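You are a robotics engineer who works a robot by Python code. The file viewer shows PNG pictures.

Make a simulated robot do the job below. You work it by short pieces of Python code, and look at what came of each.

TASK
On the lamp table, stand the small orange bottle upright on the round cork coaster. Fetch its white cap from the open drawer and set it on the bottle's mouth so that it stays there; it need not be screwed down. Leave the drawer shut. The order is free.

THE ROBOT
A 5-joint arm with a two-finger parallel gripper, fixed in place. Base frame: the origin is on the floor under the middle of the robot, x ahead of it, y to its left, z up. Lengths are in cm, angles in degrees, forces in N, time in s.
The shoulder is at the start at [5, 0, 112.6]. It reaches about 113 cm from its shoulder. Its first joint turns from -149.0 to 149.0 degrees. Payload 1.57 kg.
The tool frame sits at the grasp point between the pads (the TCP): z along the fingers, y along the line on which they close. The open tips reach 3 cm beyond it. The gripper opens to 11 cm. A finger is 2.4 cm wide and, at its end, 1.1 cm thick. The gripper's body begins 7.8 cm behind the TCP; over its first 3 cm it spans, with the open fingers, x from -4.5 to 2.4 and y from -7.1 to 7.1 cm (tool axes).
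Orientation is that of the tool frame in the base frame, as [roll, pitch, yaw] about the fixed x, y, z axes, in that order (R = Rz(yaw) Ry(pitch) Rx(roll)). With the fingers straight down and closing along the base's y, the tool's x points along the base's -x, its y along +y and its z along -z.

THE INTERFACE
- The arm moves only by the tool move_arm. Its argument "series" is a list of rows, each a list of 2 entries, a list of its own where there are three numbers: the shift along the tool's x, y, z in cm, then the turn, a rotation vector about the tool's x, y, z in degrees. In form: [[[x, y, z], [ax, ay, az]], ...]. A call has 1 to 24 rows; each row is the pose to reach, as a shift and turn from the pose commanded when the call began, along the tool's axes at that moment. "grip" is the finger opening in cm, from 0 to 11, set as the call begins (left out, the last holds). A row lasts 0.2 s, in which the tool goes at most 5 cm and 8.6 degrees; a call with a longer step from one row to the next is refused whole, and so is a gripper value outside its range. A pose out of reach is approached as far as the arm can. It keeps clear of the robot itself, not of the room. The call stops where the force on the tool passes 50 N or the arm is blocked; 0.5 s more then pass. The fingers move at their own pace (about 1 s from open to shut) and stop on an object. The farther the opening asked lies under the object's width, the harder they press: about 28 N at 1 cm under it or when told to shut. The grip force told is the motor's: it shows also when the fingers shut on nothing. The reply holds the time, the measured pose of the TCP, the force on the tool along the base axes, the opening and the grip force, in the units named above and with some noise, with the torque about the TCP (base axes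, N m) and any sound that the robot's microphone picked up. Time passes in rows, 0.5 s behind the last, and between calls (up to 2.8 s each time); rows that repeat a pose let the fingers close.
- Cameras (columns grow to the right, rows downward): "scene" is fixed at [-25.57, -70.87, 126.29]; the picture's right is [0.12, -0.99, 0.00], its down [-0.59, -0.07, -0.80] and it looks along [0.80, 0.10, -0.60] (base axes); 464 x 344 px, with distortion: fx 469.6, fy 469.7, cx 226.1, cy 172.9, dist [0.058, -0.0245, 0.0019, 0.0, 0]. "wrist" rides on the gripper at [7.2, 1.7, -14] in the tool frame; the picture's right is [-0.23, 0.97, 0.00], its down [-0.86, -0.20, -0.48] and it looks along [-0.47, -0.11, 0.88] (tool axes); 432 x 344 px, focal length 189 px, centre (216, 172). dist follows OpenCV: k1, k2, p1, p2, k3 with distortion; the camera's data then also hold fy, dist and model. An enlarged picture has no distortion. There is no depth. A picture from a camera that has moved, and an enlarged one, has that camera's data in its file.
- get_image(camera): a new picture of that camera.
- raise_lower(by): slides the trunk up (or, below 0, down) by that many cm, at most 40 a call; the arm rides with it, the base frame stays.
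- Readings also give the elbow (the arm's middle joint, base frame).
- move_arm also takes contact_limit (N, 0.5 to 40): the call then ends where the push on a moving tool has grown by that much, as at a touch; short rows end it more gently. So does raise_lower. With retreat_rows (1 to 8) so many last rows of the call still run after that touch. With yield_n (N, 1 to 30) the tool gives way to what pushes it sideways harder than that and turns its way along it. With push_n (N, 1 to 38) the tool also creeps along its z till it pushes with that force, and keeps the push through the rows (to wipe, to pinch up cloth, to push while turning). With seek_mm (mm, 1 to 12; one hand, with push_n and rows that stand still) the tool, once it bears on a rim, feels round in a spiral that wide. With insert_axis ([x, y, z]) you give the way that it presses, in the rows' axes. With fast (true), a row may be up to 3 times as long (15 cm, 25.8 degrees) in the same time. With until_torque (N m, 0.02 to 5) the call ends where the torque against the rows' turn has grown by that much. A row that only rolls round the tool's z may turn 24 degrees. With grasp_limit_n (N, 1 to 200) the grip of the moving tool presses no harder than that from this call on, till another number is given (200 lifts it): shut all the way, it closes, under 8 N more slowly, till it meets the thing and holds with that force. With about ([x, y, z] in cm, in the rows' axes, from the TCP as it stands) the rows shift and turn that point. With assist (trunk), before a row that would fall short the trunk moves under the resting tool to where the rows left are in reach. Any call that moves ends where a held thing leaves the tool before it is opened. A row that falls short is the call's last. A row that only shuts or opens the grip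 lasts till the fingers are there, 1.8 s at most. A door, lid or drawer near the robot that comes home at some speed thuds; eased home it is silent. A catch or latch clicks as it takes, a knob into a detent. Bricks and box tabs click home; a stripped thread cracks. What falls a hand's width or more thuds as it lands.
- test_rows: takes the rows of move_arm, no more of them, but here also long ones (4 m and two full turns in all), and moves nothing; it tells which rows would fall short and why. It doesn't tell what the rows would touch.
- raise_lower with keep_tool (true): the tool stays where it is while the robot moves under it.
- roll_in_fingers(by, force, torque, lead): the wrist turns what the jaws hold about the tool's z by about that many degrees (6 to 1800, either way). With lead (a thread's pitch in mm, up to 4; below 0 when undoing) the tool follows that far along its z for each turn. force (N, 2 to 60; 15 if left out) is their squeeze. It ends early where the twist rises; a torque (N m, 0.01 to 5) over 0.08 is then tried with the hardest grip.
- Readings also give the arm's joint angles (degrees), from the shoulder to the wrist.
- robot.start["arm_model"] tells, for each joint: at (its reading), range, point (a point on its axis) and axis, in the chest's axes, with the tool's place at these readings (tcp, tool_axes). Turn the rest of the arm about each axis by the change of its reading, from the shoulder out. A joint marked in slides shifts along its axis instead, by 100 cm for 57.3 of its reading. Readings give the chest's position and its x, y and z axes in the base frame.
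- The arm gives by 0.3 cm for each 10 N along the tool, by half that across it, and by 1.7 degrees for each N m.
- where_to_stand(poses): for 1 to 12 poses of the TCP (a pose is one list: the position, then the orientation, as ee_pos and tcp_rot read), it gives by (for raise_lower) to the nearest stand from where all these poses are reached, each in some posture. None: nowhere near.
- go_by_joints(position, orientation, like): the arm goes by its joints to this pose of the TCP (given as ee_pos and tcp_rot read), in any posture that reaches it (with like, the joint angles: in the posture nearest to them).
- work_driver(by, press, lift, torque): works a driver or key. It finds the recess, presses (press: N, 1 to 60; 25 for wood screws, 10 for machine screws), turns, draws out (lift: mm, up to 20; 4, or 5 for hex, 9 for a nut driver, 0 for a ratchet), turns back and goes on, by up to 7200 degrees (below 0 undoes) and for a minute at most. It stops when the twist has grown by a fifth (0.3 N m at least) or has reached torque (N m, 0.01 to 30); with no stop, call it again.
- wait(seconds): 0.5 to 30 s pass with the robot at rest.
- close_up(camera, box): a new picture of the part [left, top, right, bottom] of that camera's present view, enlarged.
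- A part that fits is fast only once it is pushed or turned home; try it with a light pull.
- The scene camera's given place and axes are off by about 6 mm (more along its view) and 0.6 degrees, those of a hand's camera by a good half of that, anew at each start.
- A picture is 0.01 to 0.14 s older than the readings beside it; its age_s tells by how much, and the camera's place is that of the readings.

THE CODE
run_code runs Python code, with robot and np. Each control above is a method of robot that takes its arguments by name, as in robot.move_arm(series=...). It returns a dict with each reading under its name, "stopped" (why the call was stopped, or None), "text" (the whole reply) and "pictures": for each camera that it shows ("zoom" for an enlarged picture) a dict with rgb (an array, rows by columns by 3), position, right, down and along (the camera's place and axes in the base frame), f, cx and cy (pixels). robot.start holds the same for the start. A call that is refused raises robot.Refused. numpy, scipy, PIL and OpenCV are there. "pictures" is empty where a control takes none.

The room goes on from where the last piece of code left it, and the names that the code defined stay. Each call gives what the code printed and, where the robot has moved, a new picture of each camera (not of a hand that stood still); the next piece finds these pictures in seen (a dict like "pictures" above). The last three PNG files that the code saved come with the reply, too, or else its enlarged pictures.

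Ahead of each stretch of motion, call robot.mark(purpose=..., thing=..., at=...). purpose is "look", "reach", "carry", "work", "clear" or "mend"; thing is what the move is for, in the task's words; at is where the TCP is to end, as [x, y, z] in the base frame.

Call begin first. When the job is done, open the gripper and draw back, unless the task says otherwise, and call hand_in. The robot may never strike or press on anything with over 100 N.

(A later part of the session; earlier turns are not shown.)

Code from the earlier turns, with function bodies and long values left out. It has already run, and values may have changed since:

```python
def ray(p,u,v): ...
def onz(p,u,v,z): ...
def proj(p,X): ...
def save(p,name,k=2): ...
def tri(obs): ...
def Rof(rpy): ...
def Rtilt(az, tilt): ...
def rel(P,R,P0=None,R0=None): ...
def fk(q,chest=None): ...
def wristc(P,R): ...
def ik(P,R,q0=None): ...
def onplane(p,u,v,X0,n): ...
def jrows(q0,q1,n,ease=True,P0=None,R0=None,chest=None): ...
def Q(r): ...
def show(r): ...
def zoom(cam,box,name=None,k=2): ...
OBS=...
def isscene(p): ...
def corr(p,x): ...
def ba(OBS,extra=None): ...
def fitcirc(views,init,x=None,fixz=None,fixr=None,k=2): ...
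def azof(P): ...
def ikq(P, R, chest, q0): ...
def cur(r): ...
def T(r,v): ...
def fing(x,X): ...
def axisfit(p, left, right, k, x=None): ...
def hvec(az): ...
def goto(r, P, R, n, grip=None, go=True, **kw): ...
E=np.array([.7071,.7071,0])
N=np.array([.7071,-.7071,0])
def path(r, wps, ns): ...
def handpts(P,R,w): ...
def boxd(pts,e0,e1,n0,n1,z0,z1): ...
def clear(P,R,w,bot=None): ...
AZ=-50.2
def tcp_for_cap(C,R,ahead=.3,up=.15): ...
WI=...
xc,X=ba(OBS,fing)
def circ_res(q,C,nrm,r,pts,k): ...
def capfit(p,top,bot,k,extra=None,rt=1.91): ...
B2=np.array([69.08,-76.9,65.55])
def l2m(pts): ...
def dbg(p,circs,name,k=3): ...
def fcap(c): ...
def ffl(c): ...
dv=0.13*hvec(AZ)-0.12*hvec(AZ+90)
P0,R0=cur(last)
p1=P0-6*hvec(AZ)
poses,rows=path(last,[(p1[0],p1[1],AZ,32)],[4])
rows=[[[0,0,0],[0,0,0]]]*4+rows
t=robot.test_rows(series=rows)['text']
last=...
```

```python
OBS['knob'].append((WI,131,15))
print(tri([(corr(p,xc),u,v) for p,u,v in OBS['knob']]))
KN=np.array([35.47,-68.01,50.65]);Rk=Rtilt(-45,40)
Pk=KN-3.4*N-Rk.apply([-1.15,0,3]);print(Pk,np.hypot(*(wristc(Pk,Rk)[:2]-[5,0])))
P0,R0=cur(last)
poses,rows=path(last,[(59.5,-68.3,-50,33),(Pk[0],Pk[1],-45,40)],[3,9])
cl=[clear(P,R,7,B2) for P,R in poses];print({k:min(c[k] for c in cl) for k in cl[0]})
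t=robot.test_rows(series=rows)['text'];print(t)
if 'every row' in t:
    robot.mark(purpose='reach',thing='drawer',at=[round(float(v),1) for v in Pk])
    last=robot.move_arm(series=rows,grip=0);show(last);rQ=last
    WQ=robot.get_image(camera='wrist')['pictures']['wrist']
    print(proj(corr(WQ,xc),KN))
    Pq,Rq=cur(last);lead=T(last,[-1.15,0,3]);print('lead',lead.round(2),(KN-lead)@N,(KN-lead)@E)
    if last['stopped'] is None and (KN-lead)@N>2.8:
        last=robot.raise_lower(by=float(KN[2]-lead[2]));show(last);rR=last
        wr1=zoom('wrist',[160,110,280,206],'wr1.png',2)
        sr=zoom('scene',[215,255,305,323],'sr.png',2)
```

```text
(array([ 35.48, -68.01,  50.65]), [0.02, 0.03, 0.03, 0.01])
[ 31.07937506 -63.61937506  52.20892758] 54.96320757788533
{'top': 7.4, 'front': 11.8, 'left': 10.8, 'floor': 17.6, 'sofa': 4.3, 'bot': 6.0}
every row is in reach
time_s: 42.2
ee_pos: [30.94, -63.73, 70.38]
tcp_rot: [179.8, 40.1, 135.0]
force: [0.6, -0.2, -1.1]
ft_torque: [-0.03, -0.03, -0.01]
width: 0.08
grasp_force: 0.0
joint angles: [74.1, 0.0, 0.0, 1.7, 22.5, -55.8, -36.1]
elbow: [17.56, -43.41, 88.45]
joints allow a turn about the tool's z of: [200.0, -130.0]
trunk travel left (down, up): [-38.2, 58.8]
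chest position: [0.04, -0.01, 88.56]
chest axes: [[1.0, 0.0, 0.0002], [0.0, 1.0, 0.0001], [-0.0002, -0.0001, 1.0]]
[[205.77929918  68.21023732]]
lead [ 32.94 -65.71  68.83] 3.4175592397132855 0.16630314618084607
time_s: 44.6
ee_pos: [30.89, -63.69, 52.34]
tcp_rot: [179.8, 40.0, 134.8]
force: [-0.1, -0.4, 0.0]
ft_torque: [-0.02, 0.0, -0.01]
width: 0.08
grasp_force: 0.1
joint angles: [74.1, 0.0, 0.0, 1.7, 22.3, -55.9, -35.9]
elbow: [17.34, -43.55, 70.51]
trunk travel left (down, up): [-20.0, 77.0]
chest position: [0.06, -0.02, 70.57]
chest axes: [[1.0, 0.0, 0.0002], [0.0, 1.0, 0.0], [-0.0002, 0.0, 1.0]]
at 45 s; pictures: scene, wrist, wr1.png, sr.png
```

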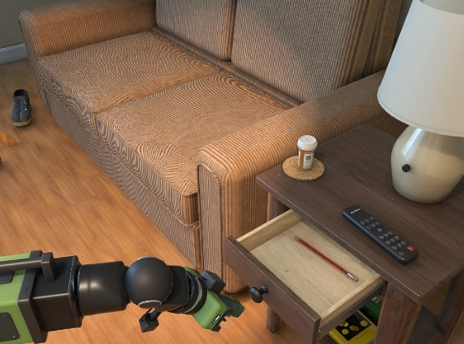

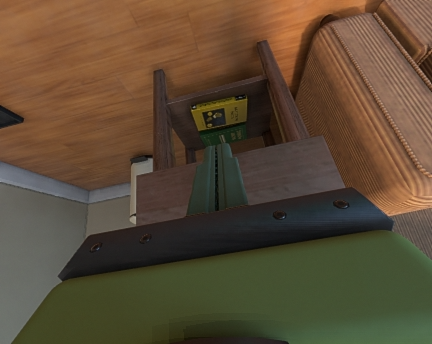

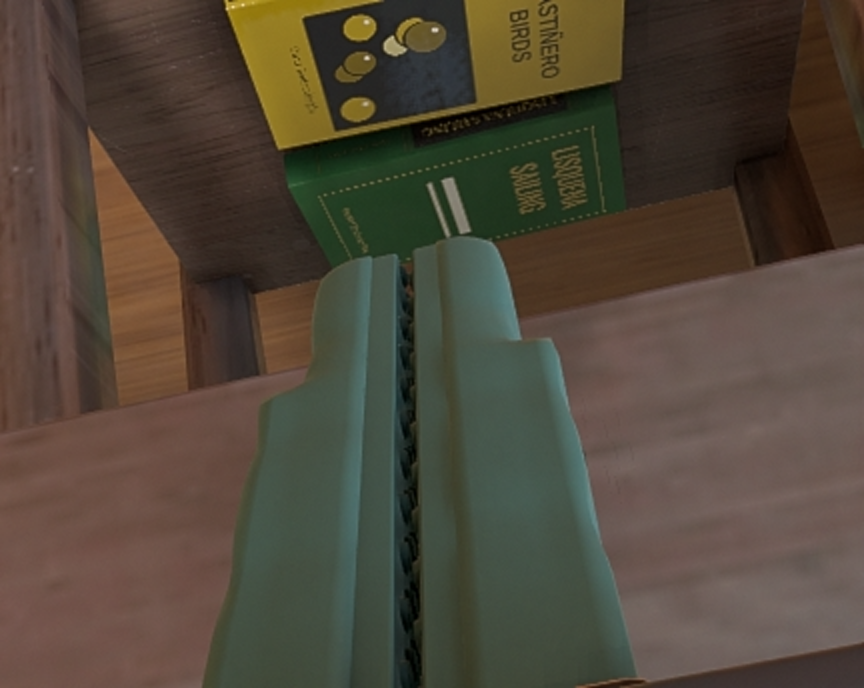

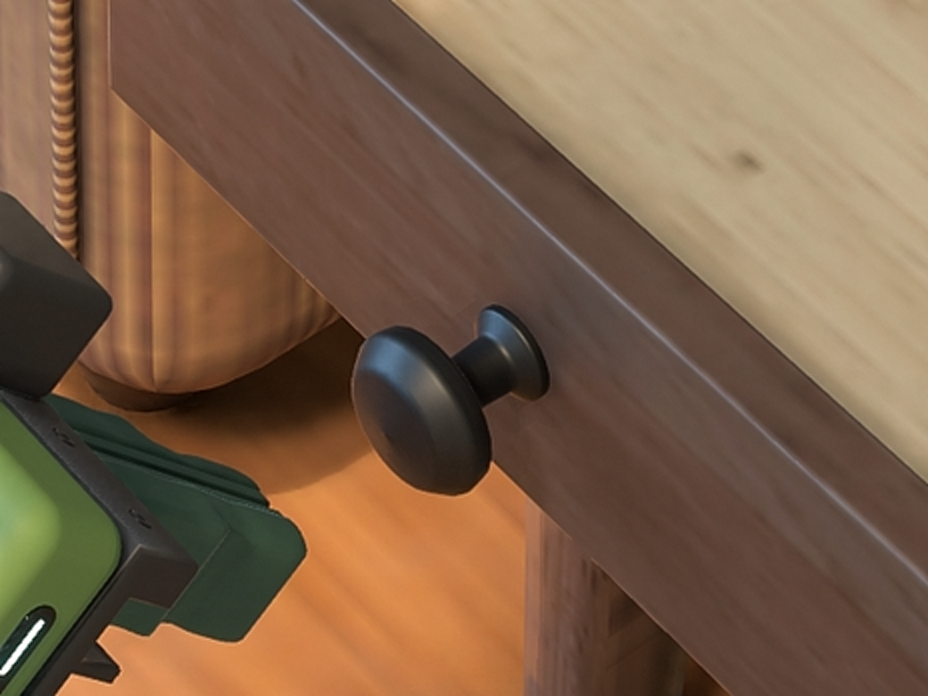

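```python
def line(r,d,n,ease=True):
    P0,R0=cur(r);rows=[]
    for i in range(1,n+1):
        t=i/n
        if ease: t=0.5*t+0.5*(0.5-0.5*np.cos(np.pi*t))
        rows.append(rel(P0+np.array(d)*t,R0,P0,R0))
    return rows
P0,R0=cur(last);PK0=P0.copy()
rows=line(last,18*N+0.15*E,16)
t=robot.test_rows(series=rows)['text'];print(t)
if 'every row' in t:
    robot.mark(purpose='work',thing='drawer',at=[round(float(v),1) for v in P0+21*N])
    last=robot.move_arm(series=rows,contact_limit=15);show(last);rS=last
    ss=zoom('scene',[250,165,390,320],'ss.png',3)
```

```text
every row is in reach
time_s: 52.3
ee_pos: [43.59, -76.18, 52.28]
tcp_rot: [179.8, 40.2, 134.9]
force: [-1.5, 2.0, -0.8]
ft_torque: [0.04, 0.07, 0.03]
width: 0.07
grasp_force: 0.1
joint angles: [66.9, 0.0, 0.0, 10.9, 17.6, -53.3, -27.8]
elbow: [29.04, -56.01, 70.59]
joints allow a turn about the tool's z of: [200.0, -140.0]
trunk travel left (down, up): [-20.0, 77.0]
chest position: [0.04, -0.12, 70.47]
chest axes: [[1.0, 0.0, 0.0002], [0.0, 1.0, 0.0], [-0.0002, 0.0, 1.0]]
at 52 s; pictures: scene, wrist, ss.png
```

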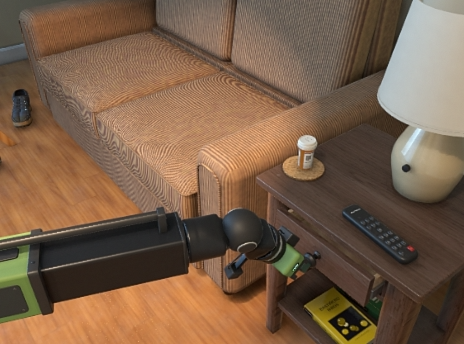

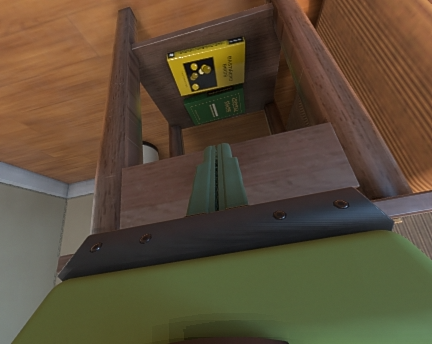

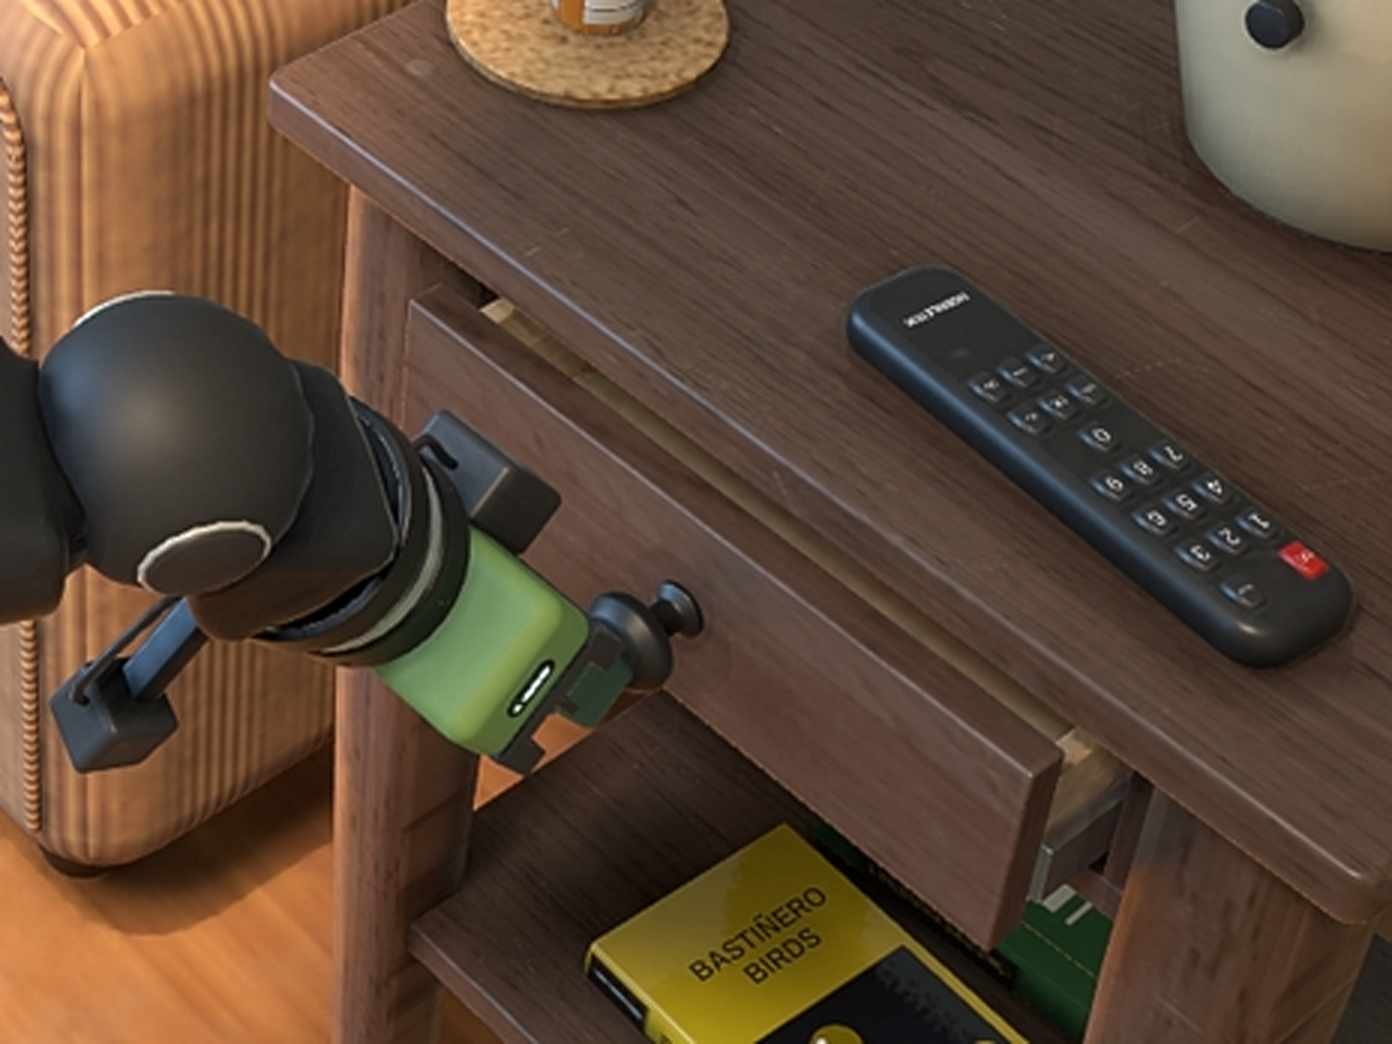

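```python
q=corr(ss,xc)
c=onz(q,1030/3,778/3,54.55);print('front corner n,e',c@N,c@E)
ap=onplane(q,1105/3,875/3,c+0.6*E,E);print('apron n,z',ap@N,ap[2])
rows=line(last,6.5*N,22,ease=False)
t=robot.test_rows(series=rows)['text'];print(t)
if 'every row' in t:
    Pa=cur(last)[0]
    last=robot.move_arm(series=rows,contact_limit=6);show(last);rT=last
    print('went',(cur(last)[0]-Pa)@N)
    st=zoom('scene',[250,165,390,320],'st.png',3)
```

```text
front corner n,e 90.67691721970188 -36.09406955358977
apron n,z 97.88275459086363 44.15317309467065
every row is in reach
time_s: 56.6
ee_pos: [47.16, -79.75, 52.24]
tcp_rot: [179.8, 40.1, 134.9]
force: [-0.9, 0.9, 0.3]
ft_torque: [0.01, -0.02, 0.0]
width: 0.08
grasp_force: 0.1
joint angles: [65.5, 0.0, 0.0, 13.6, 16.5, -53.0, -26.0]
elbow: [32.23, -60.06, 70.63]
joints allow a turn about the tool's z of: [190.0, -140.0]
trunk travel left (down, up): [-20.0, 77.0]
chest position: [0.04, -0.12, 70.47]
chest axes: [[1.0, 0.0, 0.0002], [0.0, 1.0, 0.0], [-0.0002, 0.0, 1.0]]
heard: click
stopped in row 19: the force on the tool changed by as much as was asked; the commanded pose now lies on the row's line, as far along as the tool got
went 5.04869399999999
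at 57 s; pictures: scene, wrist, st.png
```

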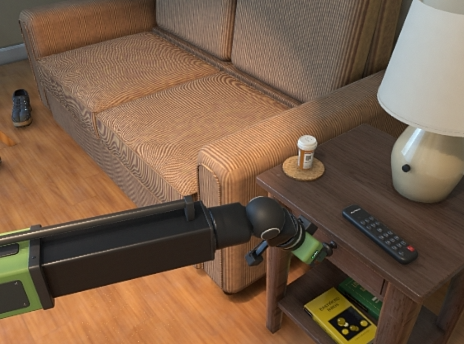

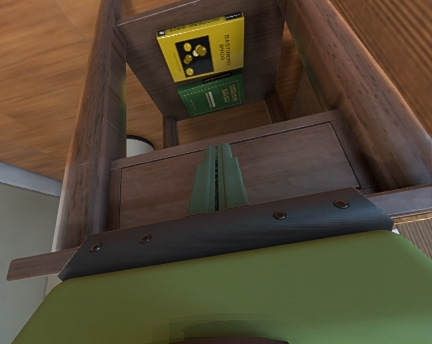

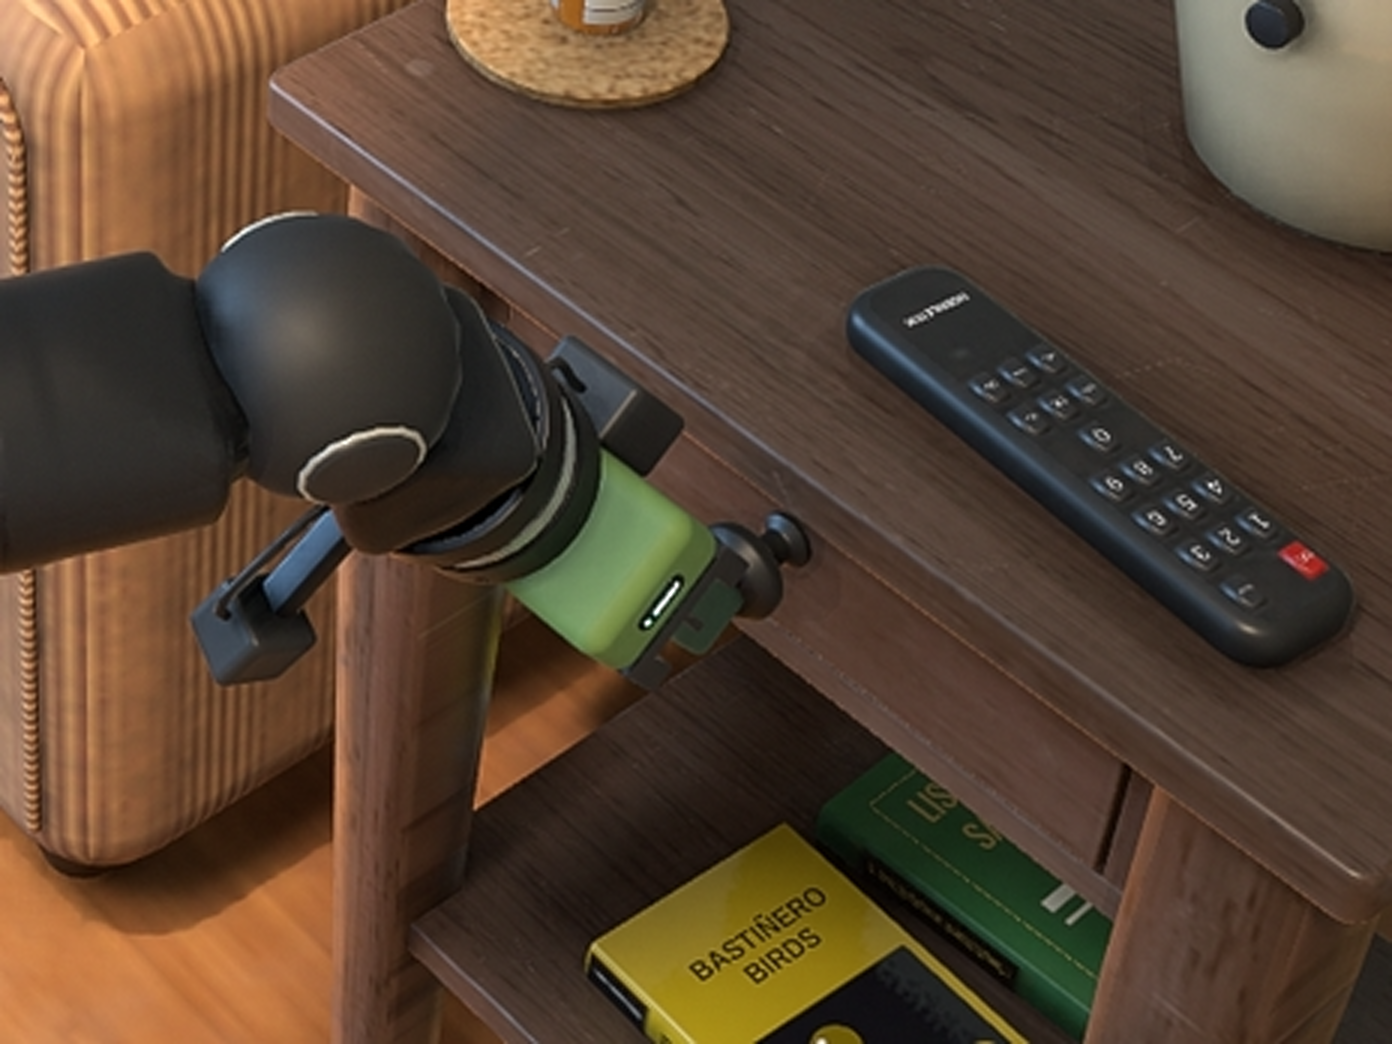

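```python
P0,R0=cur(last)
rows=line(last,-16*N,7)
t=robot.test_rows(series=rows)['text'];print(t)
if 'every row' in t:
    robot.mark(purpose='clear',thing='drawer',at=[round(float(v),1) for v in P0-16*N])
    last=robot.move_arm(series=rows,grip=11);show(last);rU=last
    su=zoom('scene',[250,120,464,330],'su.png',3)
    sv=zoom('scene',[270,125,347,183],'sv.png',2)
    wu=zoom('wrist',[130,130,330,240],'wu.png',3)
```

```text
every row is in reach
time_s: 58.5
ee_pos: [35.88, -68.38, 52.19]
tcp_rot: [179.7, 40.2, 134.7]
force: [0.4, 0.0, -0.3]
ft_torque: [0.02, 0.0, 0.02]
width: 10.96
grasp_force: 0.1
joint angles: [70.8, 0.0, 0.0, 5.1, 20.2, -54.5, -32.2]
elbow: [21.68, -48.06, 70.48]
joints allow a turn about the tool's z of: [200.0, -140.0]
trunk travel left (down, up): [-20.0, 77.0]
chest position: [0.04, -0.12, 70.47]
chest axes: [[1.0, 0.0, 0.0002], [0.0, 1.0, 0.0], [-0.0002, 0.0, 1.0]]
at 58 s; pictures: scene, wrist, su.png, sv.png, wu.png
```

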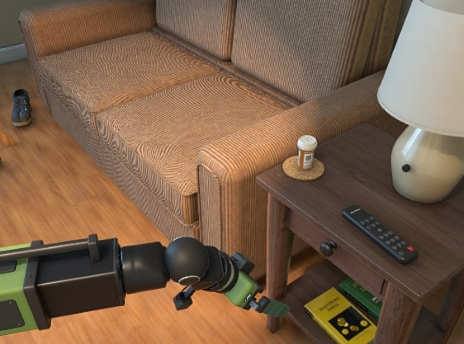

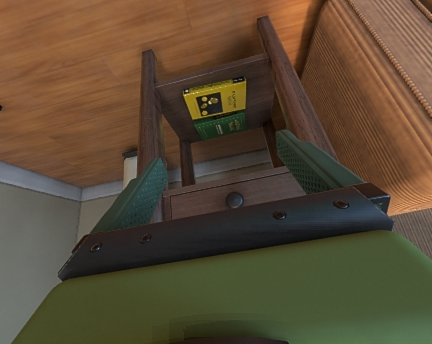

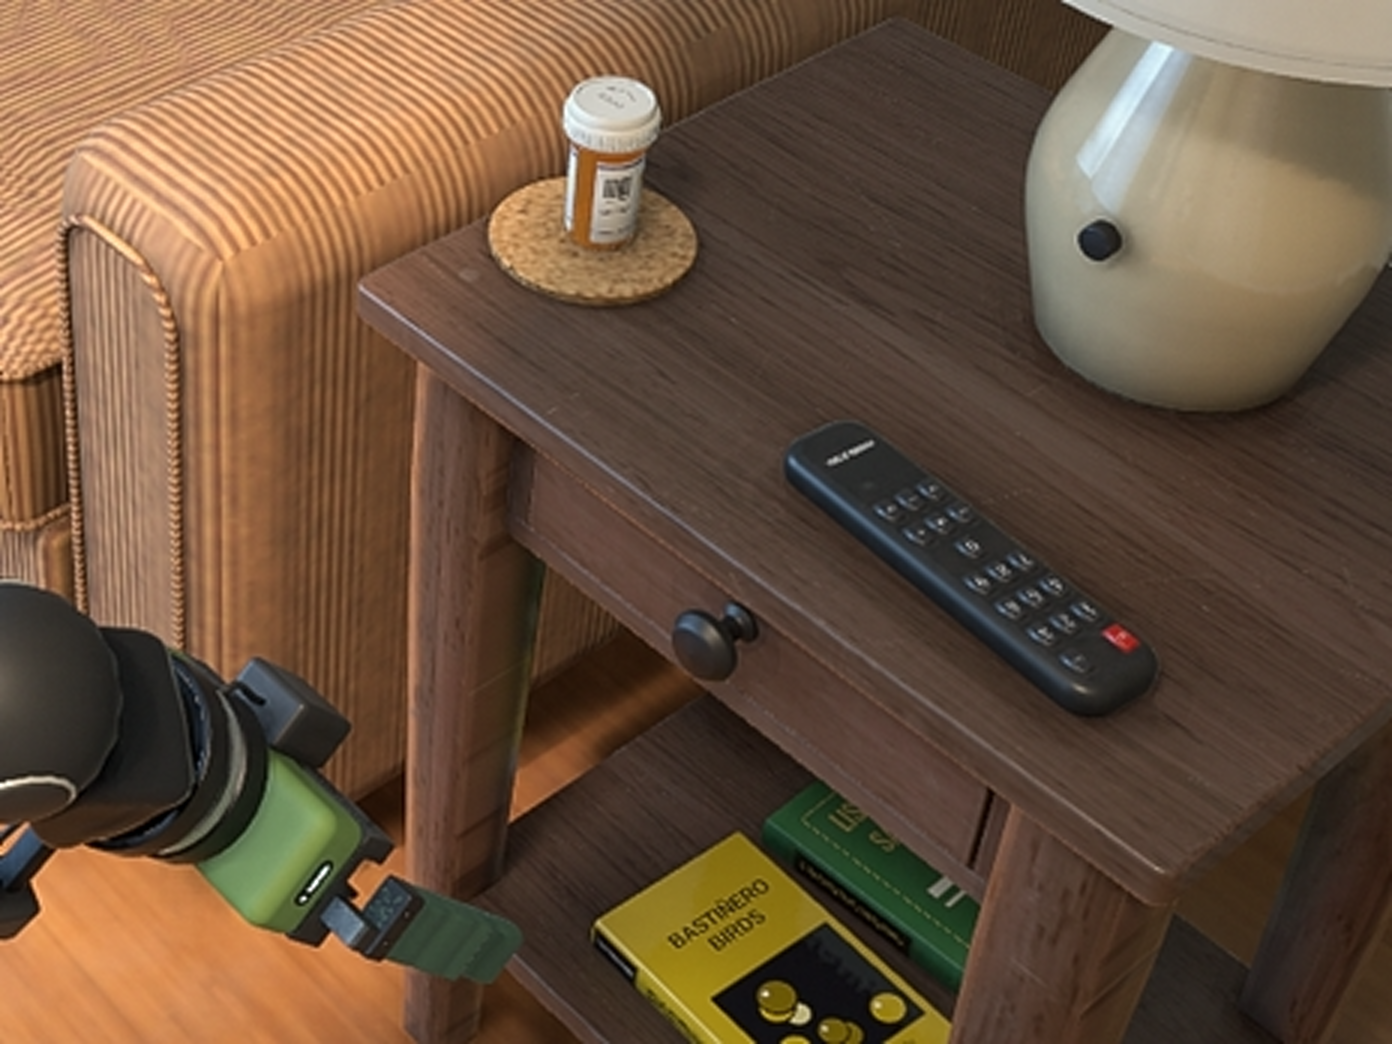

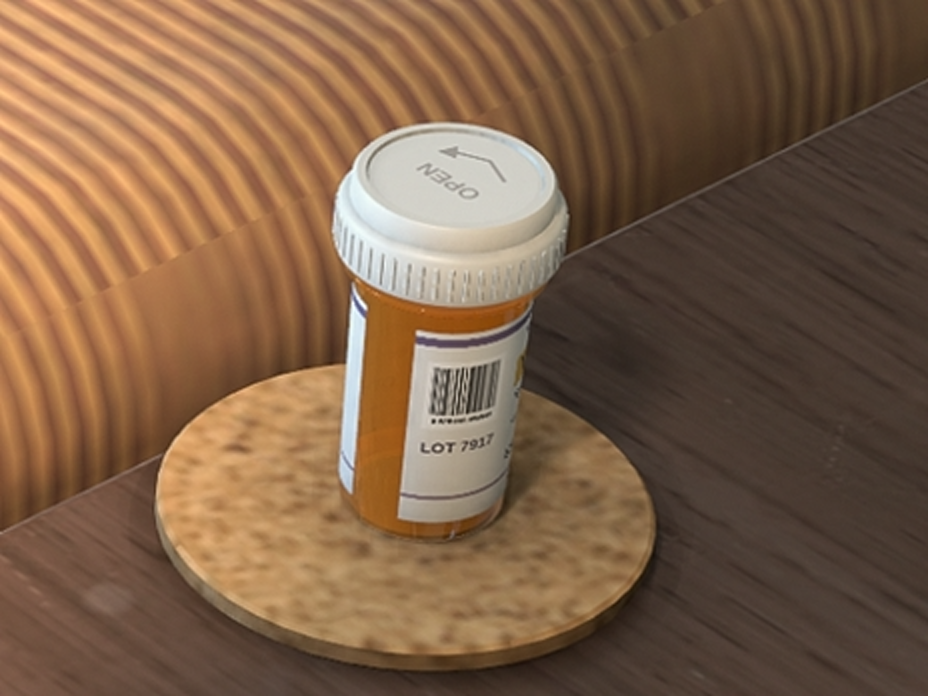

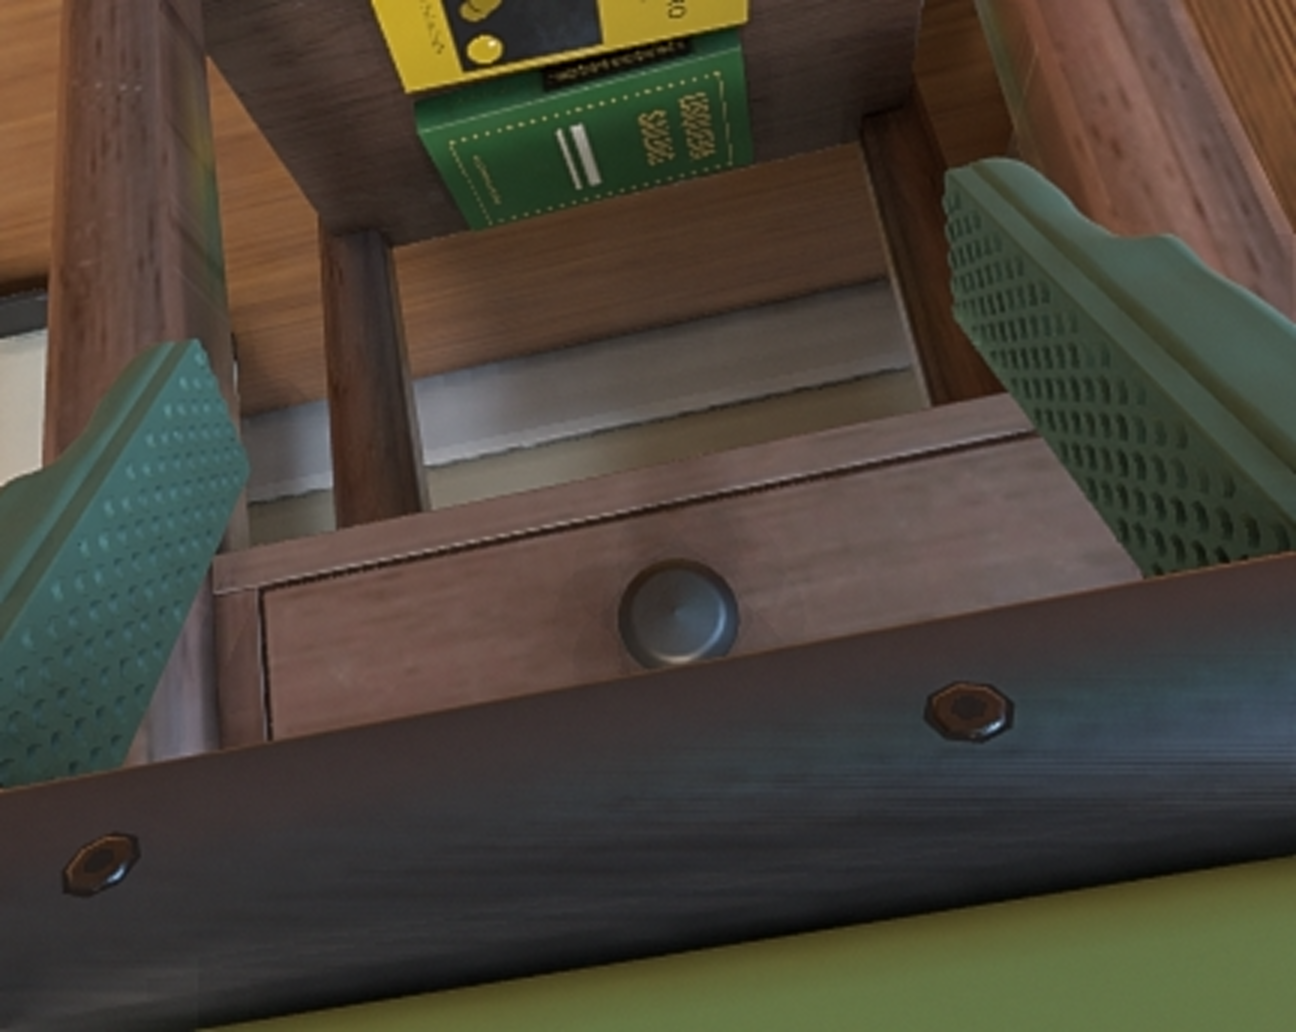

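Request:
hand_in()

```text
Handed in.
```

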